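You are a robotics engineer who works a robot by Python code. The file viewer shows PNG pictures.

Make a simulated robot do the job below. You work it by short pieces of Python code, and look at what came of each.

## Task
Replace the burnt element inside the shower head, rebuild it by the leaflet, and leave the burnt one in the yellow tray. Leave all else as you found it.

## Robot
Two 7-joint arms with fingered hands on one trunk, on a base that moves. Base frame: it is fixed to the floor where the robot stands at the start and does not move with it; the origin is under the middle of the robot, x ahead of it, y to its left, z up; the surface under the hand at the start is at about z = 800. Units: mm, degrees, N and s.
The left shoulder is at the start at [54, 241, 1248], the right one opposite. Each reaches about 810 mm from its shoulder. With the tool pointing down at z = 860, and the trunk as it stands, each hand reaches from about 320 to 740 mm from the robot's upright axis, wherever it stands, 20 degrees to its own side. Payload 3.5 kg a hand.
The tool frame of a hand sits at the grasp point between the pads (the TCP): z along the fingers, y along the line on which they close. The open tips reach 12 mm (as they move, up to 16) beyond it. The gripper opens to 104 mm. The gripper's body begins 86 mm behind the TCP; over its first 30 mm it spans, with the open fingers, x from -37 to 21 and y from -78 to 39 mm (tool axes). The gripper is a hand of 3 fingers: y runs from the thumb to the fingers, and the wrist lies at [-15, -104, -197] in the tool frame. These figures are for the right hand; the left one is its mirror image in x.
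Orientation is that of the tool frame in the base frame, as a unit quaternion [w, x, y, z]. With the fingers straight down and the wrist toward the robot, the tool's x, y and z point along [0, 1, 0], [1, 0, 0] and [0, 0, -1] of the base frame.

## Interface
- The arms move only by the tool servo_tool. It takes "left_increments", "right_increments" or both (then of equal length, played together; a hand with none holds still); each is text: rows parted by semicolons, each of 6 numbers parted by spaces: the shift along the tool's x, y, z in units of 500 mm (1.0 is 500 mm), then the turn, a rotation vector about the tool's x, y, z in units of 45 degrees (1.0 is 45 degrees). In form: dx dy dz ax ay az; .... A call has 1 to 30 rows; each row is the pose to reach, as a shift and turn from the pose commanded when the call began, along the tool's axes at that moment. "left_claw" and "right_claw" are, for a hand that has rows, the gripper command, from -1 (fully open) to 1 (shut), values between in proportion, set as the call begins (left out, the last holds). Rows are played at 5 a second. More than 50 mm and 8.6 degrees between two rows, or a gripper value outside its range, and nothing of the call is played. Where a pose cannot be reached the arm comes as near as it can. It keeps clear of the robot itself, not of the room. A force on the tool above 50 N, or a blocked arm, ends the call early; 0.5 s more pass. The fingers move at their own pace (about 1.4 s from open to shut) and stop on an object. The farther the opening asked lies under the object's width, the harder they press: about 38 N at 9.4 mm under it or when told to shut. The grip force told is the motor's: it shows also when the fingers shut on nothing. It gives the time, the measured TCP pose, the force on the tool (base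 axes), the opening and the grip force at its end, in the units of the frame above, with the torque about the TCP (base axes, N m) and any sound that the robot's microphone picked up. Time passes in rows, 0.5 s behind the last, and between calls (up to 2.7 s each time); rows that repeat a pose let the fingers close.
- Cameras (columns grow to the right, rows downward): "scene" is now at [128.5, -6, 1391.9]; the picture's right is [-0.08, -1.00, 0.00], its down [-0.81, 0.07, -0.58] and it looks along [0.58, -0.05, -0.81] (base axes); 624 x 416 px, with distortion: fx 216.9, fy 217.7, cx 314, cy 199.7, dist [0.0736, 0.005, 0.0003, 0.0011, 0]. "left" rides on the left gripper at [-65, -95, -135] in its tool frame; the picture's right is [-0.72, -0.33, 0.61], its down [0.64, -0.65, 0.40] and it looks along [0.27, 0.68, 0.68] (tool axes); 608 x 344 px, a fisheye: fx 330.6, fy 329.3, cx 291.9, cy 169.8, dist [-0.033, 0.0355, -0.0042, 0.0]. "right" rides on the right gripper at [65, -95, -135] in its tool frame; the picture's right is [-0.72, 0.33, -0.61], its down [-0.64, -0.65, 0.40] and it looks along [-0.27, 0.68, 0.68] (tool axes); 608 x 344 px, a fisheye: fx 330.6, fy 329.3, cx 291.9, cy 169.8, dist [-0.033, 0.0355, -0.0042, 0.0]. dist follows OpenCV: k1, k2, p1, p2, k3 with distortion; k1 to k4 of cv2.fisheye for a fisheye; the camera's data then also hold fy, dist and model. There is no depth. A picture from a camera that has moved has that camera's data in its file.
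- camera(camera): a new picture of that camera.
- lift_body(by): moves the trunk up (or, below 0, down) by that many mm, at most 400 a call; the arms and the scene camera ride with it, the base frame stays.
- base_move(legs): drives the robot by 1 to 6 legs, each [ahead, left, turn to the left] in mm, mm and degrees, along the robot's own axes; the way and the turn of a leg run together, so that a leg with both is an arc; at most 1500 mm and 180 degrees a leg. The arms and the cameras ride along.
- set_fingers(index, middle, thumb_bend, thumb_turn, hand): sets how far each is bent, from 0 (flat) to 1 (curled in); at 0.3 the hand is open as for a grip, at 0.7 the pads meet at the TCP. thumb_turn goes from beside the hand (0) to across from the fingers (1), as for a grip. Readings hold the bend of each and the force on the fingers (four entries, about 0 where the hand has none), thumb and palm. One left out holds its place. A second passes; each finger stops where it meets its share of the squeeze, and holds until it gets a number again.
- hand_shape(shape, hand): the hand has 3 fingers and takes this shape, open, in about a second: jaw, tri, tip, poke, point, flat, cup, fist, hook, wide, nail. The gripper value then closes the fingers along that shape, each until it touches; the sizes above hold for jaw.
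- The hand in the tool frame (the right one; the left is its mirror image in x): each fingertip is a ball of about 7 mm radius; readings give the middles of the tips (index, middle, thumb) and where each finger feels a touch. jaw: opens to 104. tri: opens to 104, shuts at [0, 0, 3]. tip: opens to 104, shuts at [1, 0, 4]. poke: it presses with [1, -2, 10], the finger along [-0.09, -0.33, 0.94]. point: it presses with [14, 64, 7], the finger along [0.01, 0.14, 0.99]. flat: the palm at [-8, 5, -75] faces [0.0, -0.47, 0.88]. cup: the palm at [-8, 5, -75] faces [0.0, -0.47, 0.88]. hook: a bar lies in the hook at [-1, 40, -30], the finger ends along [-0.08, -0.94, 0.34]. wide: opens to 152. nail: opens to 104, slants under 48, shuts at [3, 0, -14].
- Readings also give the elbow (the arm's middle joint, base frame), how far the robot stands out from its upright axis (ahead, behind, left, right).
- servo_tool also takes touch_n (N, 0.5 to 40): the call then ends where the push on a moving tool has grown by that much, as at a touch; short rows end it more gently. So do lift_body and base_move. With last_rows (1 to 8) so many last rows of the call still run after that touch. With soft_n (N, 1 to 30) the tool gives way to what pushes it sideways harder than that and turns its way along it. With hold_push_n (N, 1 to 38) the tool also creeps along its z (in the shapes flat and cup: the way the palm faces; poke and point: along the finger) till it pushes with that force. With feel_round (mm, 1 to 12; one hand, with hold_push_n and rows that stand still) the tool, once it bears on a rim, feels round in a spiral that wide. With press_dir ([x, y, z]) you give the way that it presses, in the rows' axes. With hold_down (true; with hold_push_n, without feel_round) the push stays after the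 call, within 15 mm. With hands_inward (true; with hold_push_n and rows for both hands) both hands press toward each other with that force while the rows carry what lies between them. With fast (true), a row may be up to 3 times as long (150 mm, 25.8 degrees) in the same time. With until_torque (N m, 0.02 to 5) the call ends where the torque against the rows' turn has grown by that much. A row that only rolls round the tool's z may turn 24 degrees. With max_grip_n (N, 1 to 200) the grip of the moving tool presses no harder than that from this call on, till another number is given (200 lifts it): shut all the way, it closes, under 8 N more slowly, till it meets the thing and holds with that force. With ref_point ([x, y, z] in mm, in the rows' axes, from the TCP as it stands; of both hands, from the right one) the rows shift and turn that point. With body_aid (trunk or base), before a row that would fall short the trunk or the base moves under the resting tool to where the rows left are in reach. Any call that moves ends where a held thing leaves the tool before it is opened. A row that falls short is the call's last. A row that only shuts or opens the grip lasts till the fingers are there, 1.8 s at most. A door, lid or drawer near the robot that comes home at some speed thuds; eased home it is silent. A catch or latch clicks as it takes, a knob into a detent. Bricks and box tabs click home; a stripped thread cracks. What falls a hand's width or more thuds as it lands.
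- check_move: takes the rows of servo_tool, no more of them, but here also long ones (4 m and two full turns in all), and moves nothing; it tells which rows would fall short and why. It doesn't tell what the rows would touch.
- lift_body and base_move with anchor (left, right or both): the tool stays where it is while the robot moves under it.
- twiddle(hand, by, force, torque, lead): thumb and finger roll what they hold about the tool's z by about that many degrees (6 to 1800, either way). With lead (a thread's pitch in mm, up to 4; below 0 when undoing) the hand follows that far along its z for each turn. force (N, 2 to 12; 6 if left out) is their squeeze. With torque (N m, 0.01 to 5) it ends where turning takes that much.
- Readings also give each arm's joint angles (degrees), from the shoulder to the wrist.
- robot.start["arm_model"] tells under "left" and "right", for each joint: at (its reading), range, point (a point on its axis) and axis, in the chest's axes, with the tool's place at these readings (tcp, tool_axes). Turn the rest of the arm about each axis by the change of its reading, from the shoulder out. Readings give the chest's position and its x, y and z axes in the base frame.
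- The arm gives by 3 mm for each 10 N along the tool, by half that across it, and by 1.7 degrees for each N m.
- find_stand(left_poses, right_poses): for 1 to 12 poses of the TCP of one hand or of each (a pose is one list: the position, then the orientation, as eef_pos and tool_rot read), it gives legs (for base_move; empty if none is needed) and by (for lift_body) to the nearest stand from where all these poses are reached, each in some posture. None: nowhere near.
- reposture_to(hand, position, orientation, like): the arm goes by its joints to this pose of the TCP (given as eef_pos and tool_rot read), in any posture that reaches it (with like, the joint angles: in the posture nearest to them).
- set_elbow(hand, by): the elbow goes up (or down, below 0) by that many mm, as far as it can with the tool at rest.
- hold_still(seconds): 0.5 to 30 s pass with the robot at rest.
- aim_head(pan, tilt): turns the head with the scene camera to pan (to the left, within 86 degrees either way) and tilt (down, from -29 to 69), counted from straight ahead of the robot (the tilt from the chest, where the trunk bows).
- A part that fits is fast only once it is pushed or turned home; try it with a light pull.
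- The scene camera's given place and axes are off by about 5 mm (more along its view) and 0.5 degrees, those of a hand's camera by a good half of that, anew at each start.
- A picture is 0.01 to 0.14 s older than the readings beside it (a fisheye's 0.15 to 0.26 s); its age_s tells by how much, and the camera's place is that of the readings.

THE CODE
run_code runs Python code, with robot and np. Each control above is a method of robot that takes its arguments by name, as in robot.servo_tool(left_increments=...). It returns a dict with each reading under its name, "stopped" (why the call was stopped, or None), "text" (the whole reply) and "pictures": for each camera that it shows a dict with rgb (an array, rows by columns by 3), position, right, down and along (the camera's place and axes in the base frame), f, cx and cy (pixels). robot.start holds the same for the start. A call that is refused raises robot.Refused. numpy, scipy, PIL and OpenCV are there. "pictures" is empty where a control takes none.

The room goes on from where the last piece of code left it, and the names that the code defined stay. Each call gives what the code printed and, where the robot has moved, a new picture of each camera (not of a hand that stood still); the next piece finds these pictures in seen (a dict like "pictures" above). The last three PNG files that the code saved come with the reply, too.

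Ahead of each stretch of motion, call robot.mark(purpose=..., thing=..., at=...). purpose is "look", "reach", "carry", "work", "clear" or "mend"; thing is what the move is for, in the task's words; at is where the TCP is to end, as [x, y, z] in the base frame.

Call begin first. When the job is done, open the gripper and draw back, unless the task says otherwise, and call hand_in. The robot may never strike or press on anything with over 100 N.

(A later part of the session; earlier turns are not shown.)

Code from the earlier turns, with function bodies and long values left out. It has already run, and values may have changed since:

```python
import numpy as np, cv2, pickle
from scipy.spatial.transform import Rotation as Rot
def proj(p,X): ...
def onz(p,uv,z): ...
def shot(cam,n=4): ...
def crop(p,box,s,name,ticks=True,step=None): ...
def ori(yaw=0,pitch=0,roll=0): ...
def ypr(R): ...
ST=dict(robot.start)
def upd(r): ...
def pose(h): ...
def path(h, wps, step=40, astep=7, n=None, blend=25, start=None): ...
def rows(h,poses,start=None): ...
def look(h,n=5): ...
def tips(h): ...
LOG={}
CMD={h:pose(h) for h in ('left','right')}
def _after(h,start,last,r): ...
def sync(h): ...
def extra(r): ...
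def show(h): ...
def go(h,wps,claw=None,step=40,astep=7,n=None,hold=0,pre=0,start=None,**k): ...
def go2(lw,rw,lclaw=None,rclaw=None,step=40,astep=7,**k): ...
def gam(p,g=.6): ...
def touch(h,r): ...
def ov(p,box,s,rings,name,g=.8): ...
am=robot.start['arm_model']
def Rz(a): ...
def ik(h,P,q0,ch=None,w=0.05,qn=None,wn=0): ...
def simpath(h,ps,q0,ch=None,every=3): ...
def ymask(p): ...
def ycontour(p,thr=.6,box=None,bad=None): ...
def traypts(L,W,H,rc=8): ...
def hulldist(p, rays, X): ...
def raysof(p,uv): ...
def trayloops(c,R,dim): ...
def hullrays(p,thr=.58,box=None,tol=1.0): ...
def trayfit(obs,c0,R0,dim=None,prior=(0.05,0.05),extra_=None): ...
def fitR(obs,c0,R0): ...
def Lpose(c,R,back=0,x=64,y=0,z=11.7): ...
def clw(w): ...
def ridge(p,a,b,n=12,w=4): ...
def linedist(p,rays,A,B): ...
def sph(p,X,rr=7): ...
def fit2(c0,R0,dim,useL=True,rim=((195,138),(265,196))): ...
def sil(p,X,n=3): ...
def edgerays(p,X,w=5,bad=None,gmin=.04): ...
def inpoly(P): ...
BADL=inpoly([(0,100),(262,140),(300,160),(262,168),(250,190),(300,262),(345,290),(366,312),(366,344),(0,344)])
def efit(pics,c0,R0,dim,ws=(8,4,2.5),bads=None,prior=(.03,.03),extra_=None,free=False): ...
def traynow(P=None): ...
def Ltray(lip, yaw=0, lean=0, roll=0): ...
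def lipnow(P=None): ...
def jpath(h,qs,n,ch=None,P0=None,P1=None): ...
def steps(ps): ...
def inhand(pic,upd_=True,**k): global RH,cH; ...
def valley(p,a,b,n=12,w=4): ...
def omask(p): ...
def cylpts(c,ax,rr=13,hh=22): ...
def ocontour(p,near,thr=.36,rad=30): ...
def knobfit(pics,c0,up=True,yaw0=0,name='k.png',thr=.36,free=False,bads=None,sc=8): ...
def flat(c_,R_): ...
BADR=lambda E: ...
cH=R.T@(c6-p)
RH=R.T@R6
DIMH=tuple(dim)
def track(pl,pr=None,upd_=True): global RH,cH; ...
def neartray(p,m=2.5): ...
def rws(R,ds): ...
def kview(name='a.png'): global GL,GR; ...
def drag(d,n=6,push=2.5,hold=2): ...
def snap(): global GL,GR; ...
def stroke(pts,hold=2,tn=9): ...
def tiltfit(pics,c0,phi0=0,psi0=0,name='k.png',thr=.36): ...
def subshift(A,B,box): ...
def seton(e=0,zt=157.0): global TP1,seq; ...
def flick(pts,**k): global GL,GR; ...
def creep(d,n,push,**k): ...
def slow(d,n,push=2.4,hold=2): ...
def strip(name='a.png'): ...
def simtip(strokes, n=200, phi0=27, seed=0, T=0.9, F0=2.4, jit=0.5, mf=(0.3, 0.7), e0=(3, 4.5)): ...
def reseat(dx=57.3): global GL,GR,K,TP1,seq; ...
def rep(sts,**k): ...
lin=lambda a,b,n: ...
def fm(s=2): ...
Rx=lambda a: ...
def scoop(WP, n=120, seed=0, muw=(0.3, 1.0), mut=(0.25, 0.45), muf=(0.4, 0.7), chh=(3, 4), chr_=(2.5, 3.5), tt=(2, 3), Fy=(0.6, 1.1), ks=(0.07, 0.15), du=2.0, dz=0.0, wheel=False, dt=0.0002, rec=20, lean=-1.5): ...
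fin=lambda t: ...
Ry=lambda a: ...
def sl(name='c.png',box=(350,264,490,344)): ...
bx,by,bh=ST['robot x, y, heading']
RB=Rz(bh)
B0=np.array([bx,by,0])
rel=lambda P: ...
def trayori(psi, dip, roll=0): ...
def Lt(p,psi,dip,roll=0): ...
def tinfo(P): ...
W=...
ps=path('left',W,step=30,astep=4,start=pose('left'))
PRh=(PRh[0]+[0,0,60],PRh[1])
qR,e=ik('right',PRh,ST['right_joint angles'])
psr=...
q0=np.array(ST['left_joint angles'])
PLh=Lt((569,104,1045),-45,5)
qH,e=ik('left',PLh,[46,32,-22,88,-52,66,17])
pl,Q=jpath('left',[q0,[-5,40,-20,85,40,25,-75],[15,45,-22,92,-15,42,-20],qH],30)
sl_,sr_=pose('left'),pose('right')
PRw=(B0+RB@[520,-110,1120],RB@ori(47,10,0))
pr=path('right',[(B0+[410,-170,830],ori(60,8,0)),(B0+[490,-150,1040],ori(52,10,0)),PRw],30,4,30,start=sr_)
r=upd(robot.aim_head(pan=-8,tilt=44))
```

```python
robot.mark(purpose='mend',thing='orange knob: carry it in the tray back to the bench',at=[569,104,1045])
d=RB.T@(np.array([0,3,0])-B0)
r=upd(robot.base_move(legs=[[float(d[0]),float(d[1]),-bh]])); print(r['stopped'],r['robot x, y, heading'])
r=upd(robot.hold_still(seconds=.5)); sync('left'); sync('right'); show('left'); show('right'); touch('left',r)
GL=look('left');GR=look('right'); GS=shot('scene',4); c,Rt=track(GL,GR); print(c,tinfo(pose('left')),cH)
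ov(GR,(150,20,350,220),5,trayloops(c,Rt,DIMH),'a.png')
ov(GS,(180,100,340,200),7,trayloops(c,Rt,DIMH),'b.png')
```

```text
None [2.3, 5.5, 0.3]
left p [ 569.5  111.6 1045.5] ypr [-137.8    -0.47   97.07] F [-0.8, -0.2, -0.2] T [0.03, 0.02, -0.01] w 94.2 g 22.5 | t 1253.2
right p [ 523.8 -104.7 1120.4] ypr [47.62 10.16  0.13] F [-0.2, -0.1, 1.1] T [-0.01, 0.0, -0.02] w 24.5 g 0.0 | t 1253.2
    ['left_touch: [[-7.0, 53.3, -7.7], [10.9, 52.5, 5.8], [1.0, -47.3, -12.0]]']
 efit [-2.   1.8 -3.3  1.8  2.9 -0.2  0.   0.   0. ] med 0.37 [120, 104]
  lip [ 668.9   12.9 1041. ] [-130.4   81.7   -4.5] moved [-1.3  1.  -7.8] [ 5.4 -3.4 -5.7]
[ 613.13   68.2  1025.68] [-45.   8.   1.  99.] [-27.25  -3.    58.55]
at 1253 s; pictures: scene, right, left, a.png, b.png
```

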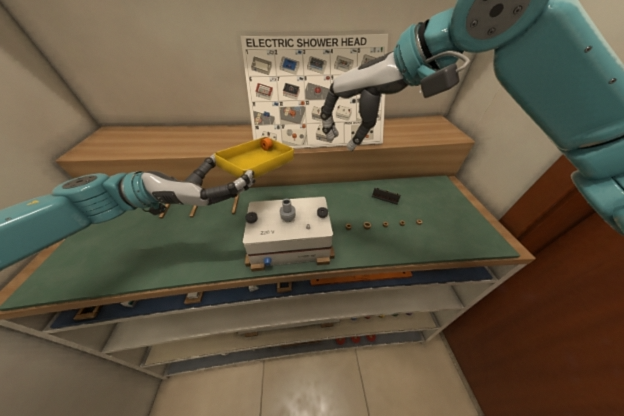

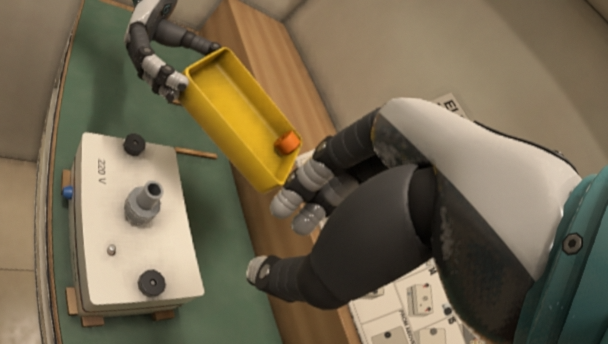

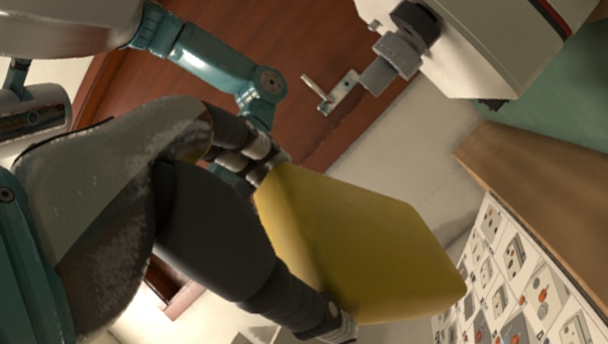

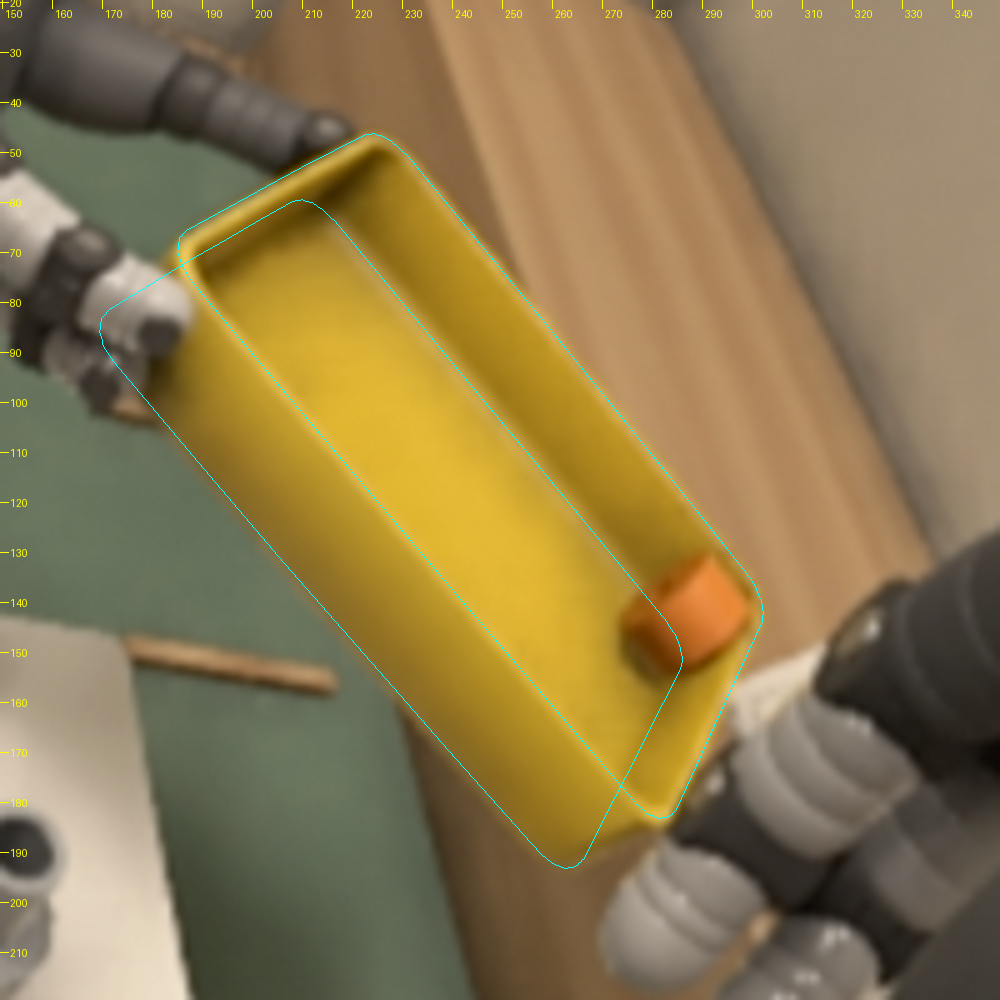

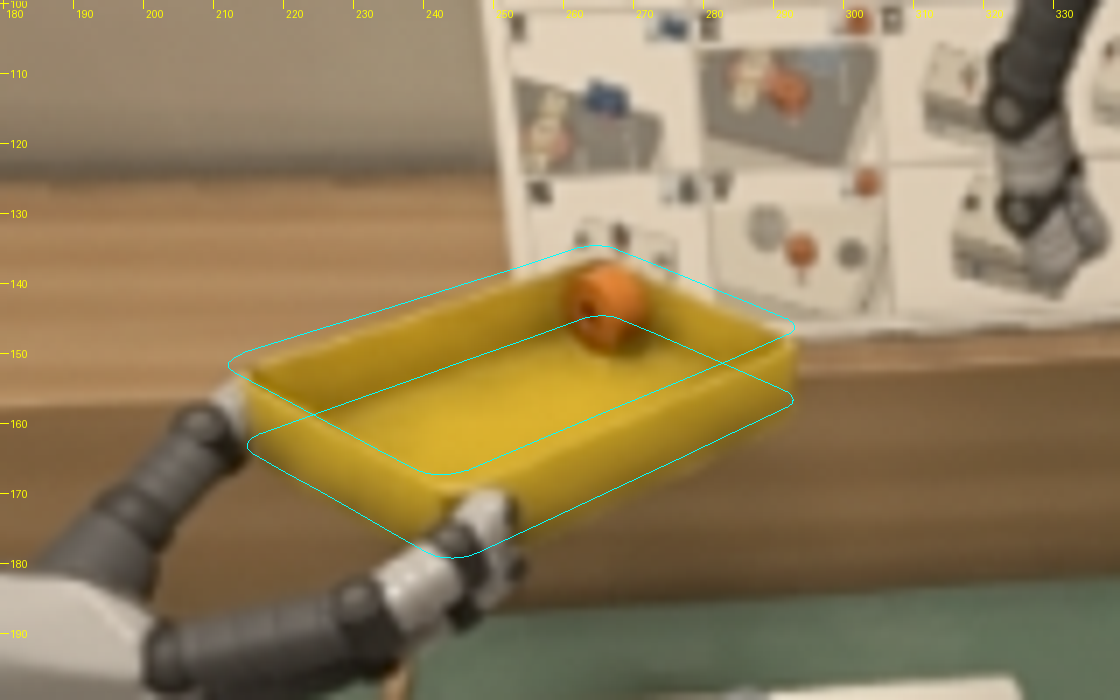

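```python
bx,by,bh=ST['robot x, y, heading']; RB=np.eye(3); B0=np.zeros(3)
p,R=pose('left'); PL1=Lt(p+[-10,-15,0],-45,4,-4.5)
c,Rt=traynow(PL1); print(c,tinfo(PL1))
def Rgrip(c,Rt,h=14.5,a=-4):
    R=np.c_[Rt[:,0],-Rt[:,1],-Rt[:,2]]; return (c+Rt@[a,0,h],R)
G=Rgrip(c,Rt); print(G[0],ypr(G[1]))
H1=(G[0]+Rt[:,2]*45,G[1])
print(robot.check_move(right_increments=rows('right',[H1,G],pose('right')))['text'][:300])
PT=(np.array([679,-465,826.]),ori(-2.5,0,0))
print(robot.check_move(right_increments=rows('right',[H1,G,(np.array([640,-250,1040.]),ori(15,0,0)),(PT[0]+[-15,0,90],PT[1]),PT],pose('right')))['text'][:300])
robot.mark(purpose='mend',thing='yellow tray: take it over with the right hand',at=list(np.round(G[0],1)))
upd(robot.hand_shape(shape='wide',hand='right')); sync('right')
r=go2([PL1],[(H1[0]+[-20,-40,25],H1[1]),H1],rclaw=clw(124),step=22,astep=1.5)
r=upd(robot.hold_still(seconds=.6))
GL=look('left');GR=look('right'); c,Rt=track(GL,GR); print(c,tinfo(pose('left')),r['right_fingertips'])
ov(GR,(100,80,420,344),4,trayloops(c,Rt,DIMH),'a.png')
```

```text
[ 603.52   51.75 1030.35] [-45.   4.   4.  99.]
[ 607.86   49.02 1044.49] [45.31 -4.49  4.01]
every row is in reach
right fingertips at the last pose, as now bent (base frame): [[616.0, 68.0, 1040.0], [629.0, 56.0, 1039.0], [592.0, 35.0, 1044.0]]
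every row is in reach
right fingertips at the last pose, as now bent (base frame): [[697.0, -459.0, 823.0], [697.0, -476.0, 823.0], [656.0, -464.0, 824.0]]
left p [ 560.1   97.7 1044.3] ypr [-137.51    3.29  101.29] F [-0.3, 0.0, -1.5] T [0.07, 0.03, 0.02] w 94.1 g 21.6 | t 1257.6
right p [ 612.9   51.8 1090.5] ypr [45.44 -4.38  4.03] F [0.6, 1.5, 0.0] T [-0.01, 0.02, -0.01] w 123.9 g 0.0 | t 1257.6
 efit [ 0.4 -3.   1.1  1.1  0.5  0.5  0.   0.   0. ] med 0.27 [119, 127]
  lip [ 661.3   -3.2 1049.4] [-96.5  83.2 -37.8] moved [ 1.  -2.9 -0.4] [-9.1 -0.5  9.7]
[ 604.59   49.91 1030.1 ] [-45.   5.   4.  99.] [[5.7, 67.8, -3.0], [-11.0, 69.3, -1.9], [-0.6, -69.0, -3.2]]
at 1258 s; pictures: scene, right, left, a.png
```

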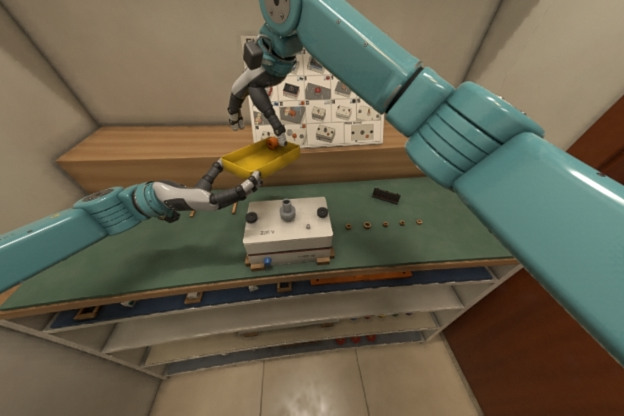

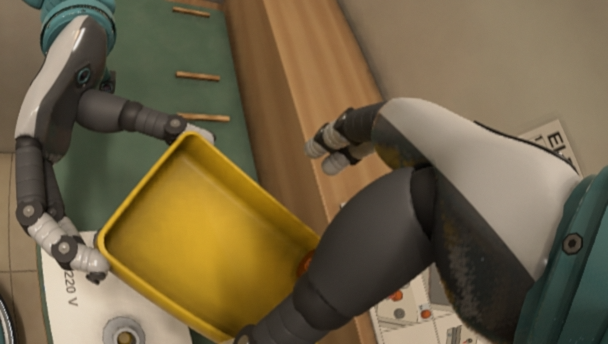

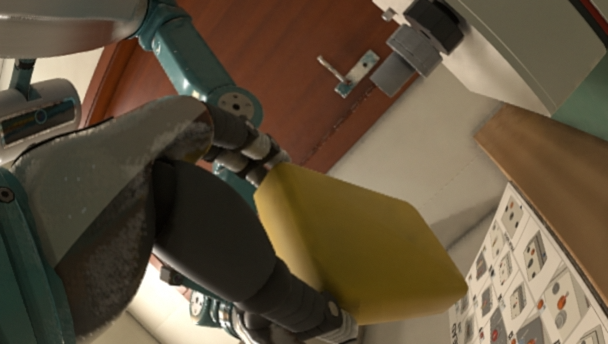

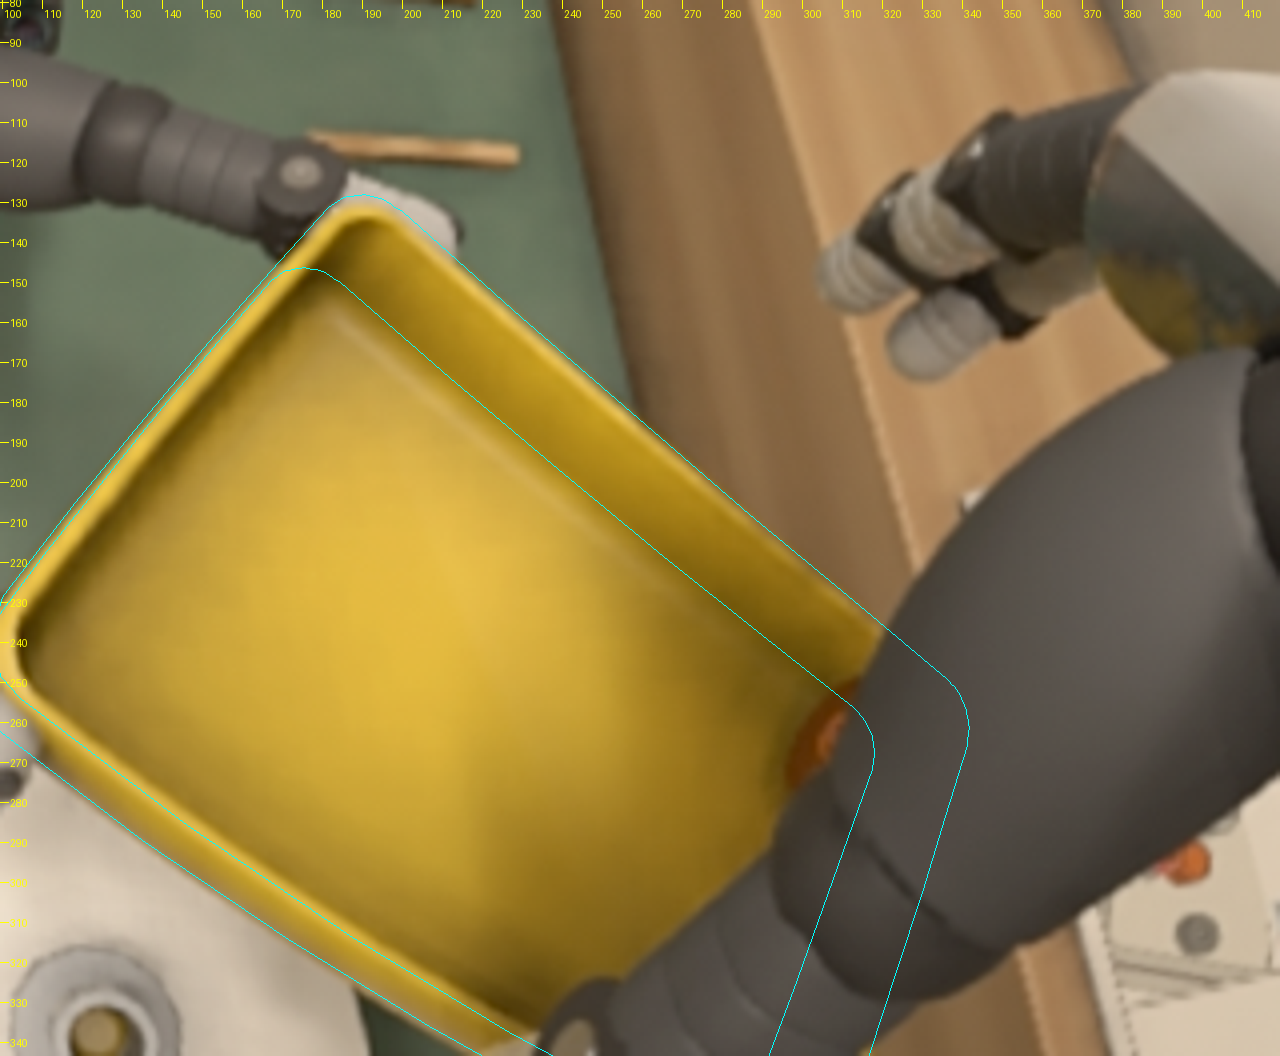

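```python
p,R=CMD['left']; PL2=Lt(p,-45,4,6)
c,Rt=traynow(PL2); print(c,tinfo(PL2))
G=Rgrip(c,Rt); print(G[0],ypr(G[1]))
pl=path('left',[PL2],n=7,start=CMD['left'])+[PL2]*6
pr=path('right',[(G[0]+Rt[:,2]*32,G[1])],n=7,start=CMD['right']); pr+=path('right',[G],n=4,start=pr[-1])+[G]*2
sl_,sr_=CMD['left'],CMD['right']
r=upd(robot.servo_tool(left_increments=rows('left',pl,sl_),right_increments=rows('right',pr,sr_))); _after('left',sl_,pl[-1],r); _after('right',sr_,pr[-1],r); show('left'); show('right'); extra(r)
GL=look('left');GR=look('right'); c,Rt=track(GL,GR); print(c,tinfo(pose('left')))
print('tips in tray',np.round((tips('right')-c)@Rt,1))
ov(GR,(60,40,420,344),3.5,trayloops(c,Rt,DIMH),'a.png')
GS=shot('scene',4); ov(GS,(190,100,330,200),8,[],'b.png')
```

```text
[ 604.85   49.61 1032.  ] [-45.   4.  -6.  99.]
[ 607.32   45.   1046.11] [44.58  5.99  4.02]
left p [ 559.4   98.3 1044.5] ypr [-138.78   -6.94  102.13] F [0.0, -0.4, -0.5] T [0.02, 0.07, 0.01] w 94.1 g 21.8 | t 1261.0
right p [ 608.    44.6 1046.1] ypr [44.44  5.9   3.72] F [0.0, -0.3, 0.4] T [-0.01, -0.03, 0.0] w 123.9 g 0.1 | t 1261.0
 efit [-0.1 -0.4  1.1  0.8 -0.5 -0.3  0.   0.   0. ] med 0.42 [116, 126]
  lip [ 656.7   -6.4 1053.4] [165.5  81.9  59. ] moved [-0.6 -0.9  0.8] [-2.5 -0.9  2.2]
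[ 604.6    50.63 1032.59] [-45.   4.  -7.  99.]
tips in tray [[  0.2 -67.7  15.8]
 [-16.5 -69.2  14.8]
 [ -6.4  69.1  18.5]]
at 1261 s; pictures: scene, right, left, a.png, b.png
```

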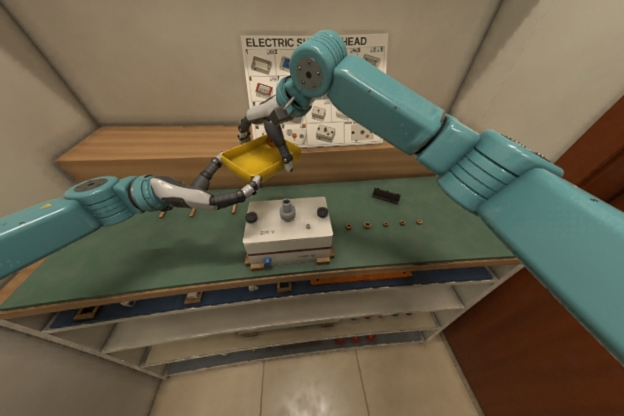

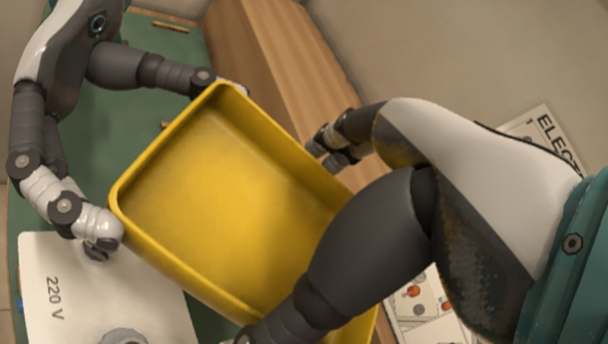

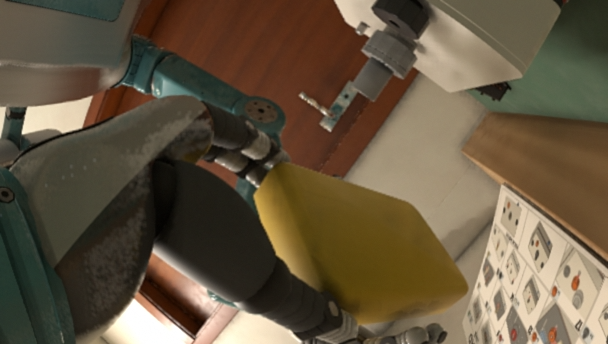

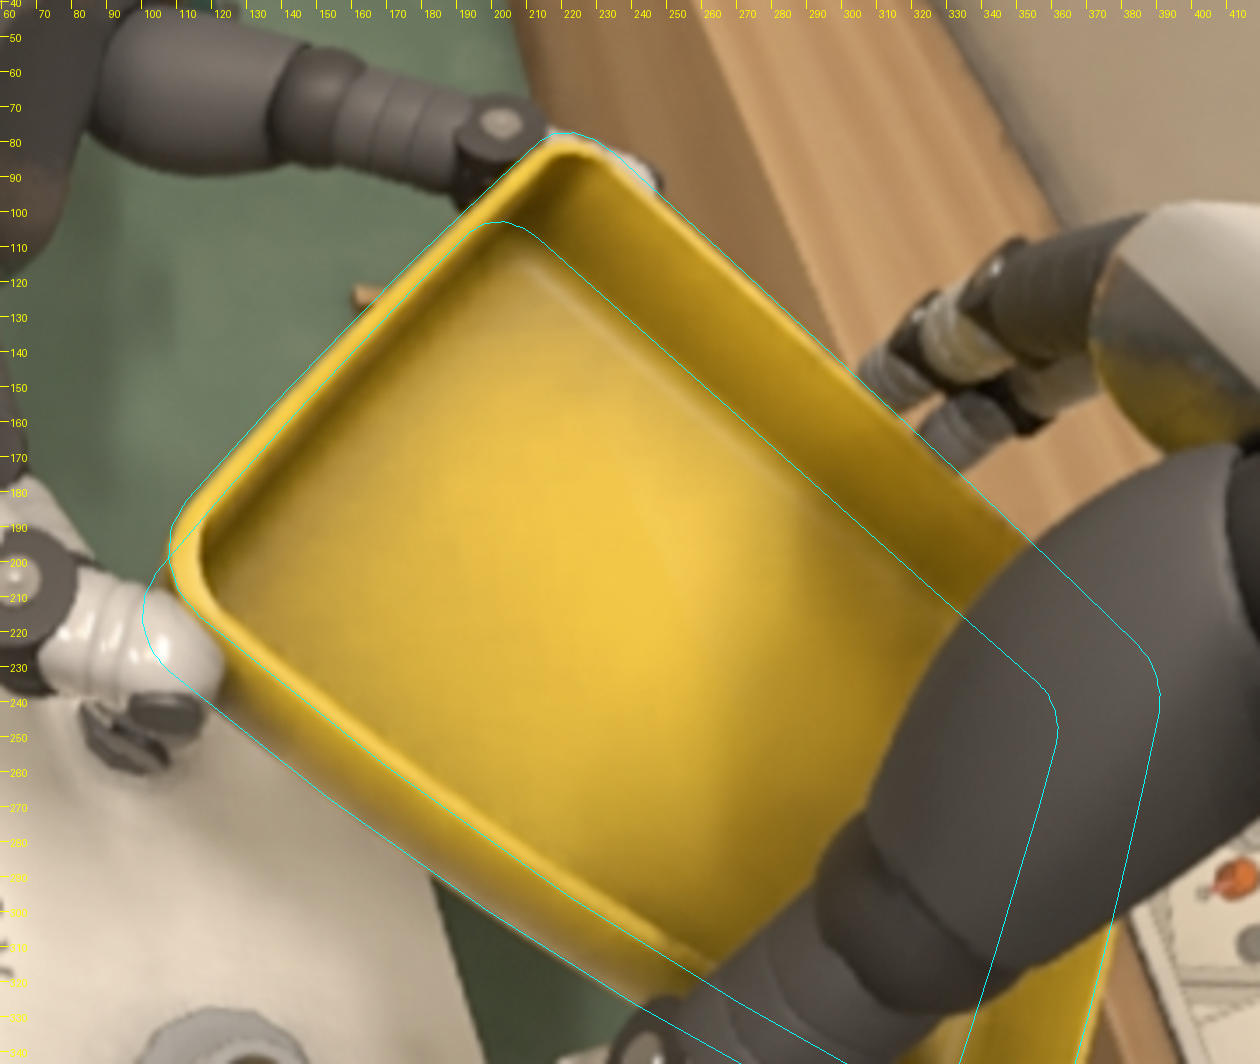

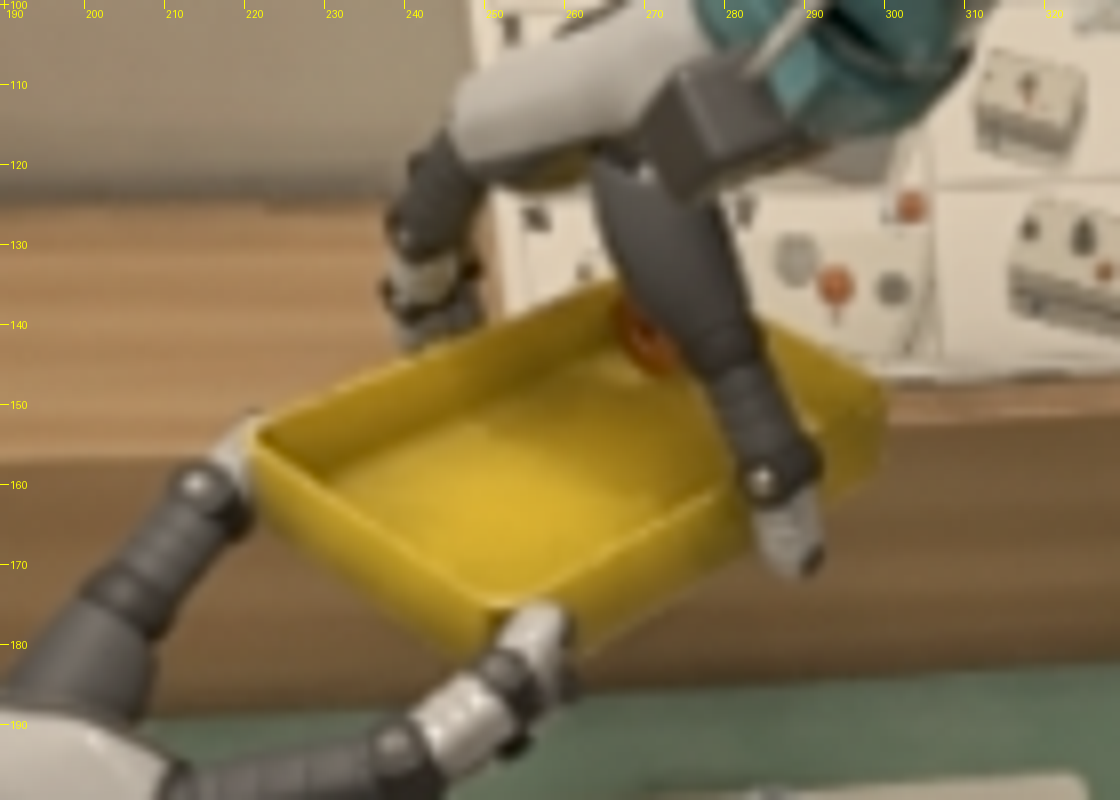

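```python
r=upd(robot.servo_tool(right_increments='; '.join(['0 0 0 0 0 0']*4),right_claw=clw(80),max_grip_n=20)); show('right'); show('left'); extra(r); touch('right',r); print(r['right_finger forces'],r['right_fingertips'])
```

```text
right p [ 606.8   43.3 1046.3] ypr [44.42  5.87  4.09] F [0.2, -0.2, 1.8] T [0.03, 0.04, -0.01] w 99.3 g 19.8 | t 1262.8
left p [ 559.1   98.4 1044. ] ypr [-138.86   -6.88  102.15] F [-0.4, -0.9, -1.9] T [0.06, 0.05, -0.08] w 94.1 g 21.9 | t 1262.8
    ['right_touch: [[6.4, 49.0, -8.4], [-10.6, 48.9, 3.7], [0.7, -50.8, -9.1]]']
[16.7, 8.2, 0.0, 0.0, 24.5, 0.1] [[6.1, 58.1, 2.9], [-11.5, 52.8, 3.8], [0.2, -60.6, 1.8]]
at 1263 s; pictures: scene, right
```

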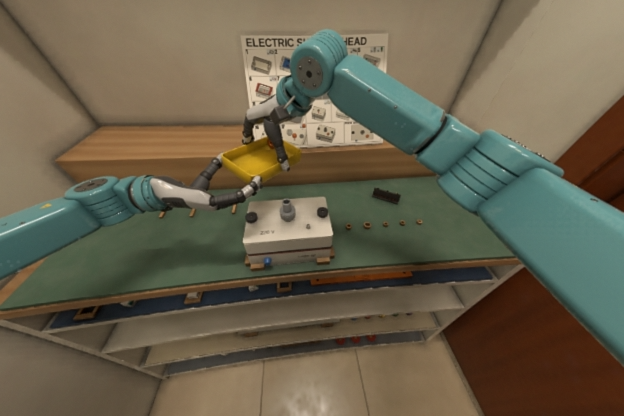

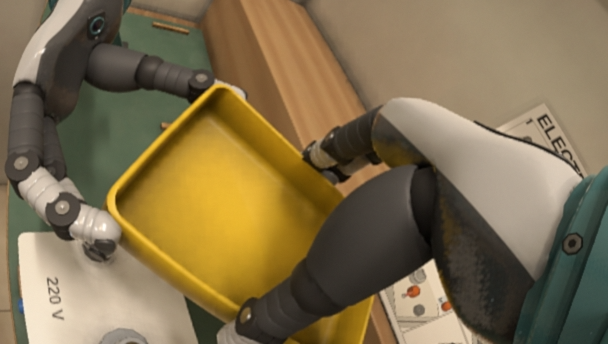

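```python
p,R=CMD['left']
robot.mark(purpose='mend',thing='yellow tray: let go with the left hand',at=list(np.round(p-R[:,2]*45,1)))
r=go('left',[(p-R[:,2]*45,R)],claw=clw(124),pre=2,step=15,hold=1); show('right'); touch('right',r); print(r['right_finger forces'],r['right_fingertips'])
GL=look('left');GR=look('right')
c0,R0=c,Rt
tp=lambda P,h:(lambda E:np.array([min(np.linalg.norm(e-u) for u in proj(P,tips(h)))<28 for e in E]))
c,Rt,_,ob=efit([GL,GR],c0,R0,DIMH,bads=[BADL,BADR if 'BADR' in globals() else None],ws=(10,5,3,2))
ov(GR,(60,40,420,344),3.5,trayloops(c,Rt,DIMH),'a.png'); ov(GL,(240,100,520,344),4,trayloops(c,Rt,DIMH),'b.png'); print(c-c0)
```

```text
left p [ 531.5  129.8 1036.9] ypr [-138.71   -6.86  102.17] F [-0.4, -0.3, 0.9] T [0.01, 0.02, -0.02] w 124.1 g 0.2 | t 1265.6
right p [ 607.3   44.5 1044.1] ypr [44.42  6.02  4.03] F [0.0, 0.3, 0.4] T [-0.01, 0.0, 0.0] w 97.9 g 19.8 | t 1265.6
    ['right_touch: [[6.8, 49.0, -8.7], [-11.8, 48.8, 4.0], [0.3, -51.1, -8.2]]']
[15.4, 9.4, 0.0, 0.1, 24.0, 0.0] [[6.5, 57.2, 2.2], [-12.2, 53.4, 3.9], [-0.5, -59.2, 2.3]]
 efit [ 0.6 -1.5 -6.2 -2.4 -0.9 -0.4  0.   0.   0. ] med 0.28 [125, 144]
[ 0.58 -1.52 -6.15]
at 1266 s; pictures: scene, left, a.png, b.png
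```

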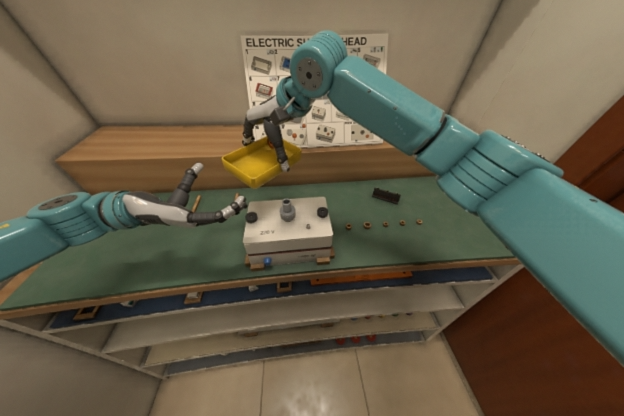

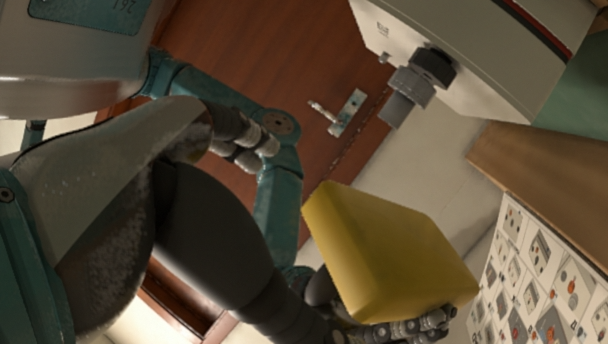

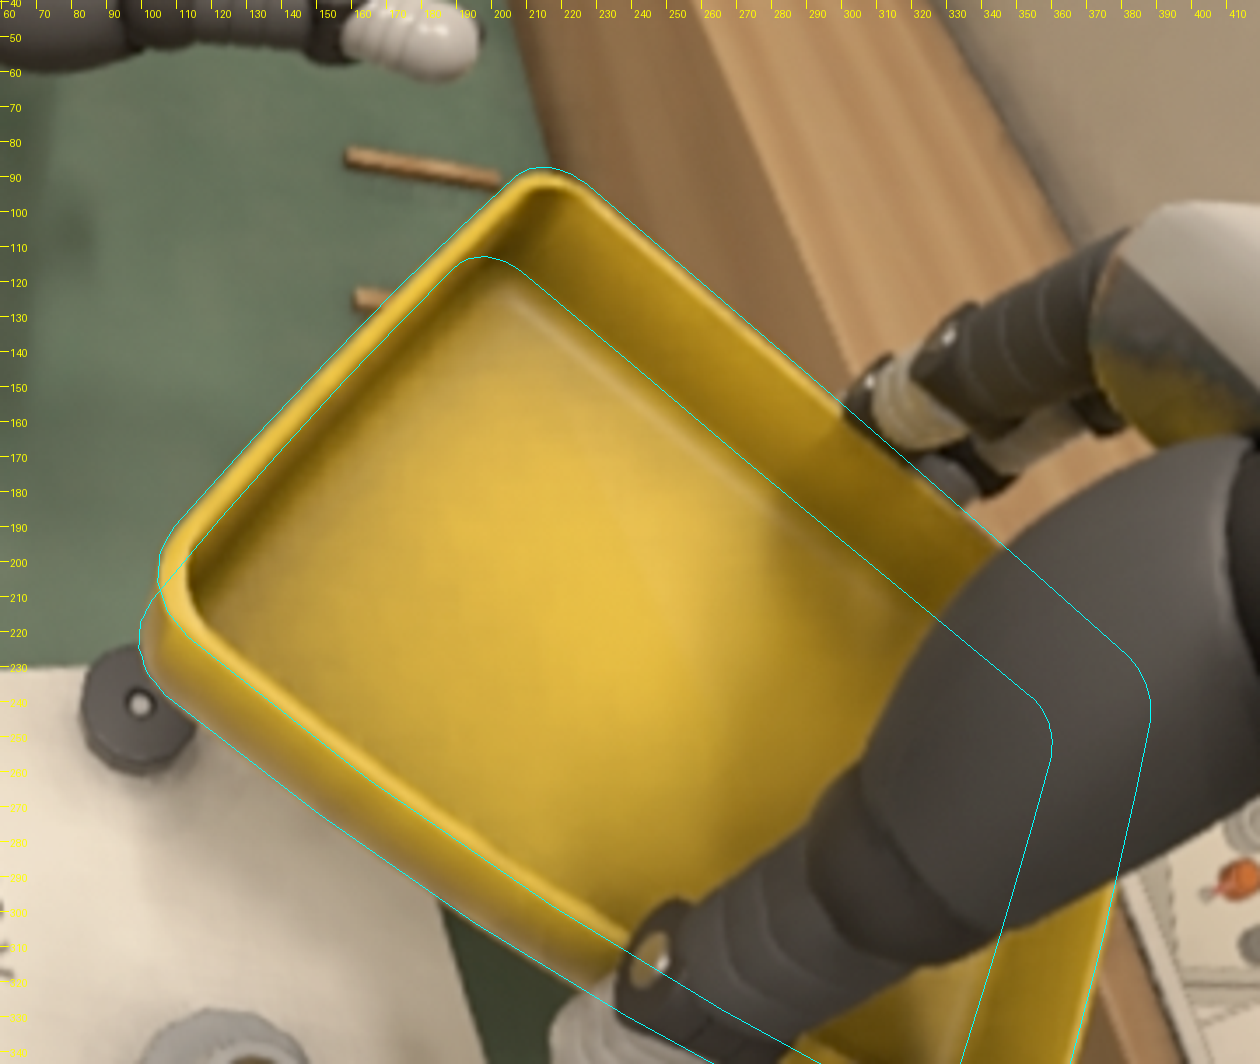

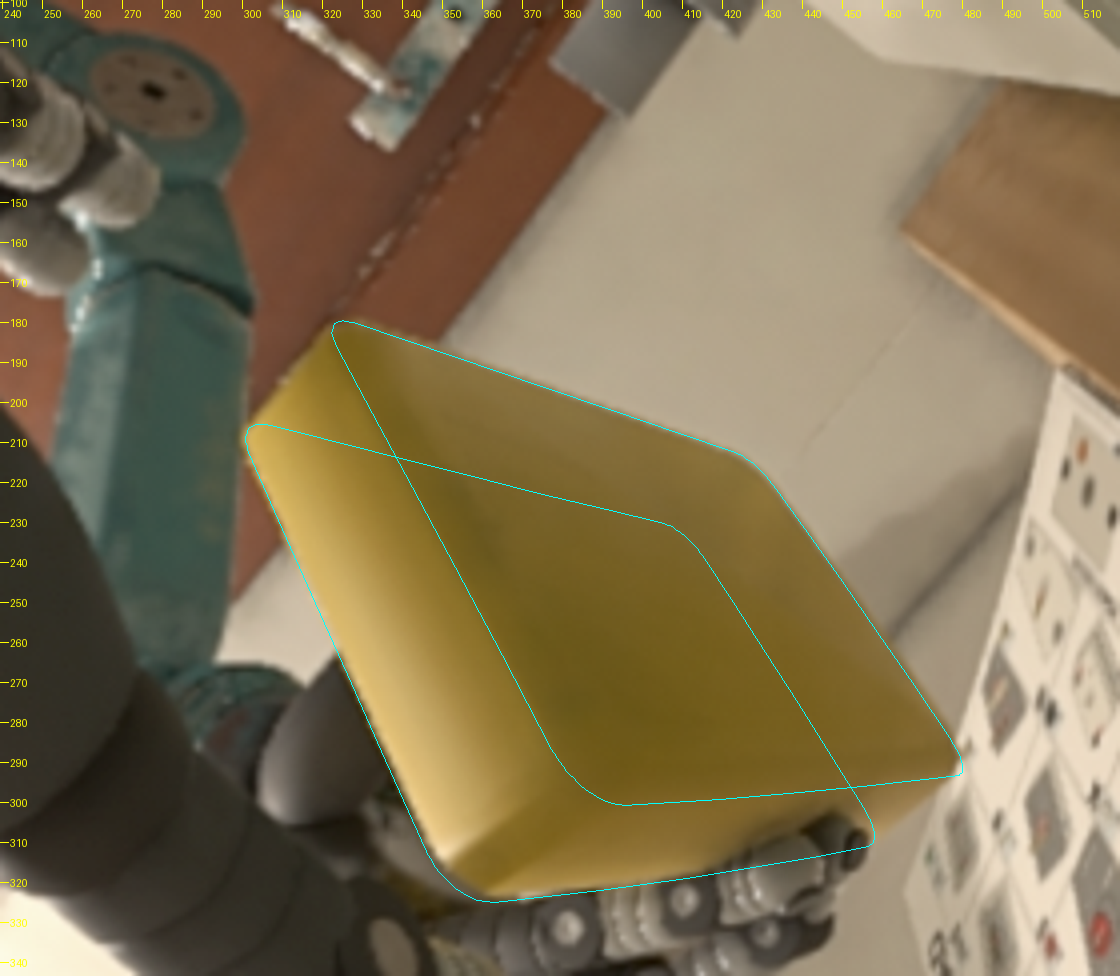

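```python
p,R=pose('right'); cT=R.T@(c-p); RT=R.T@Rt; print(np.round(cT,1),np.round(RT,3))
def Rtray(cen,yaw=-2.5,dip=0,roll=0):
    Rt_=trayori(yaw-90,dip,roll); R_=Rt_@RT.T; return (np.array(cen,float)-R_@cT,R_)
PT=Rtray((678,-461,811.5)); print(PT[0],ypr(PT[1]))
W=[Rtray((625,-150,1020),25,3,3),Rtray((650,-370,950),4,2,0),Rtray((662,-455,880),-2.5,1,0),Rtray((670,-461,845),-2.5,0,0)]
pL,RL=CMD['left']; WL=[(pL+[-45,95,10],RL)]
sl_,sr_=CMD['left'],CMD['right']
pr=path('right',W,step=28,astep=4,start=sr_); pr+=[pr[-1]]*2; pl=path('left',WL,n=10,start=sl_); pl+=[pl[-1]]*(len(pr)-10); print(len(pr))
print(robot.check_move(left_increments=rows('left',pl,sl_),right_increments=rows('right',pr,sr_))['text'][:200])
robot.mark(purpose='mend',thing='yellow tray: set it back in its place',at=list(np.round(PT[0],1)))
r=upd(robot.servo_tool(left_increments=rows('left',pl,sl_),right_increments=rows('right',pr,sr_))); _after('left',sl_,pl[-1],r); _after('right',sr_,pr[-1],r); show('left'); show('right'); extra(r); touch('right',r)
GR=look('right'); p,R=pose('right'); c,Rt=p+R@cT,R@RT
ov(GR,(60,0,420,344),3.2,trayloops(c,Rt,DIMH),'a.png')
```

```text
[ 3.5 -0.2 18. ] [[ 1.    0.01  0.04]
 [ 0.01 -1.    0.  ]
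 [ 0.04 -0.   -1.  ]]
[ 677.97 -465.22  829.39] [-2.2   0.06  2.23]
24
every row is in reach
left fingertips at the last pose, as now bent (base frame): [[434.0, 181.0, 1032.0], [431.0, 182.0, 1049.0], [536.0, 274.0, 1055.0]]
right fingertips at the last pose, as now ben
left p [ 486.2  225.5 1050. ] ypr [-138.71   -6.86  102.17] F [0.4, 0.2, 0.1] T [0.02, -0.03, -0.02] w 124.1 g 0.0 | t 1270.6
right p [ 666.5 -465.7  864.8] ypr [-2.27 -0.05  2.43] F [1.2, 0.2, 0.4] T [0.01, 0.0, -0.03] w 98.4 g 20.7 | t 1270.6
    ['right_touch: [[6.0, 50.2, -6.7], [-11.4, 49.1, 4.9], [1.3, -50.0, -8.8]]']
at 1271 s; pictures: scene, right, left, a.png
```

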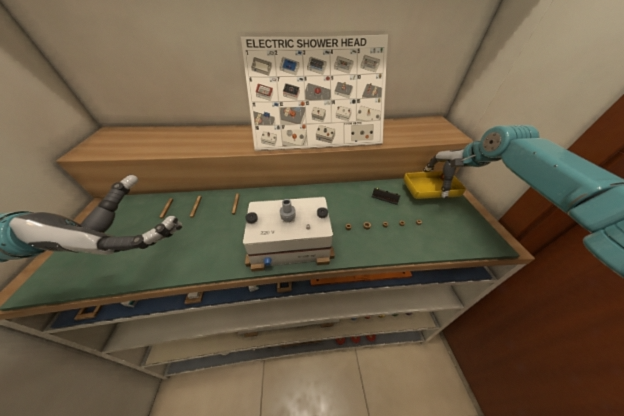

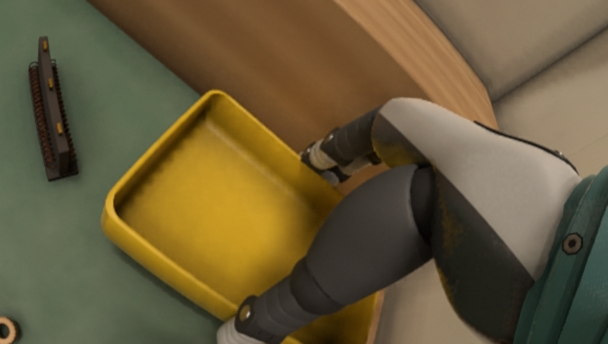

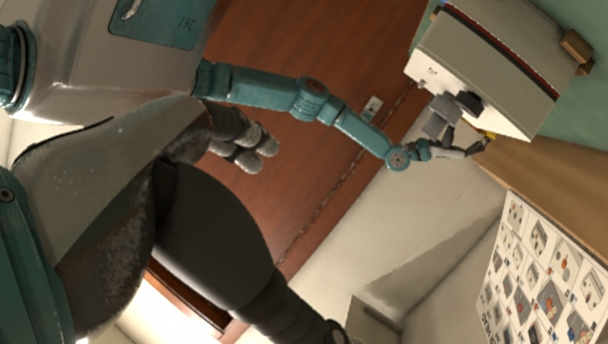

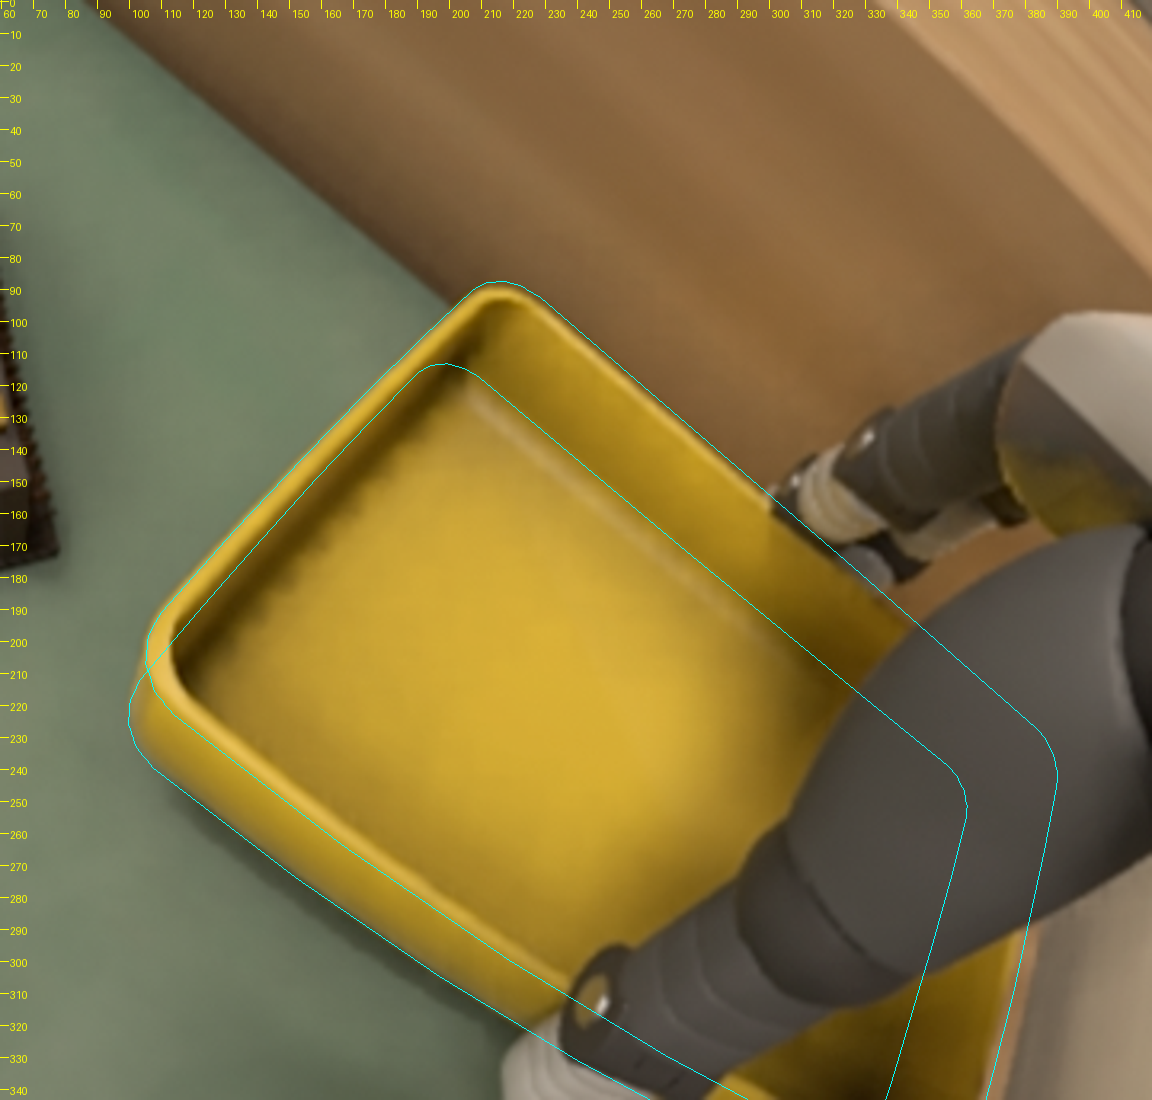

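```python
for uv in [(87,0),(140,46),(200,96)]: print(np.round(onz(GR,uv,811),1))
for z in (900,920,940): print(z,[np.round(onz(GR,uv,z),1) for uv in [(334,0),(380,43),(419,84)]])
print(ST['right_fingertips'],ST['right_joint angles'],ST['right_elbow'])
```

```text
[ 771.7 -239.1  811. ]
[ 767.2 -311.4  811. ]
[ 764.6 -379.3  811. ]
900 [array([ 888.3, -411.7,  900. ]), array([ 886.9, -473. ,  900. ]), array([ 885.1, -531.7,  900. ])]
920 [array([ 827.2, -410.1,  920. ]), array([ 826.1, -459.3,  920. ]), array([ 824.6, -506.4,  920. ])]
940 [array([ 766.1, -408.4,  940. ]), array([ 765.3, -445.6,  940. ]), array([ 764.2, -481.2,  940. ])]
[[5.5, 58.2, 2.5], [-10.7, 54.7, 3.6], [-0.5, -59.2, 2.3]] [73.3, 48.5, -54.2, 51.1, 69.9, -53.6, -0.6] [283.1, -445.7, 1073.3]
at 1271 s; pictures: none, as the robot has not moved
```

```python
PT=Rtray((679,-461,811.5))
r=go('right',[(PT[0]+[0,0,7],PT[1])],step=12)
r=go('right',[(PT[0]+[0,0,-4],PT[1])],n=5,touch_n=2.5); print(r['stopped']); touch('right',r)
```

```text
right p [ 682.6 -464.9  834.6] ypr [-2.27 -0.04  1.94] F [-0.7, 0.2, 0.0] T [-0.02, -0.02, -0.01] w 97.7 g 20.2 | t 1271.8
right p [ 682.5 -464.8  834.1] ypr [-2.27  0.12  2.11] F [0.8, -0.6, 0.8] T [0.03, -0.1, -0.01] w 97.5 g 19.8 | t 1272.9
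   >> stopped in row 3 (right hand): the force on the tool changed by as much as was asked; the commanded pose now lies on the row's line, as far along as the tool got
stopped in row 3 (right hand): the force on the tool changed by as much as was asked; the commanded pose now lies on the row's line, as far along as the tool got
    ['right_touch: [[7.1, 50.1, -7.4], [-11.1, 50.0, 4.7], [0.1, -49.8, -8.2]]']
at 1273 s; pictures: scene, right
```

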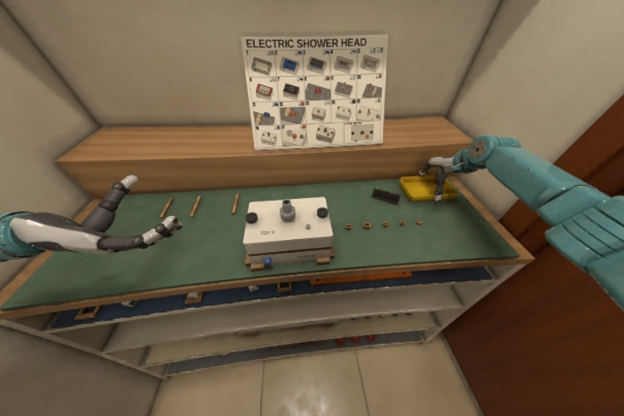

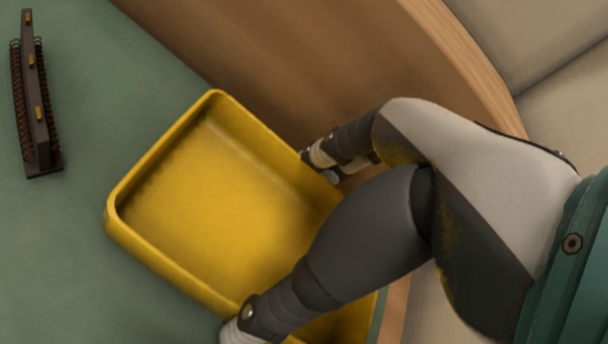

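```python
p,R=CMD['right']; print(p)
r=go('right',[(p+[-2,0,-2],R)],n=2,hold=4); print(r.get('right_mean force')); touch('right',r)
GR=look('right'); p,R=pose('right'); c,Rt=p+R@cT,R@RT; print(c)
crop(gam(GR,.7),(70,60,260,344),4,'a.png')
```

```text
[ 682.5 -464.8  834.1]
right p [ 679.2 -463.9  833.7] ypr [-2.36  0.44  2.12] F [2.7, 1.2, 2.3] T [0.01, -0.16, -0.03] w 97.3 g 20.1 | t 1274.1
[1.95, 0.11, 2.9]
    ['right_touch: [[7.0, 50.6, -8.2], [-11.0, 51.0, 3.7], [0.9, -48.6, -8.6]]']
[ 679.36 -459.72  815.8 ]
at 1274 s; pictures: scene, a.png
```

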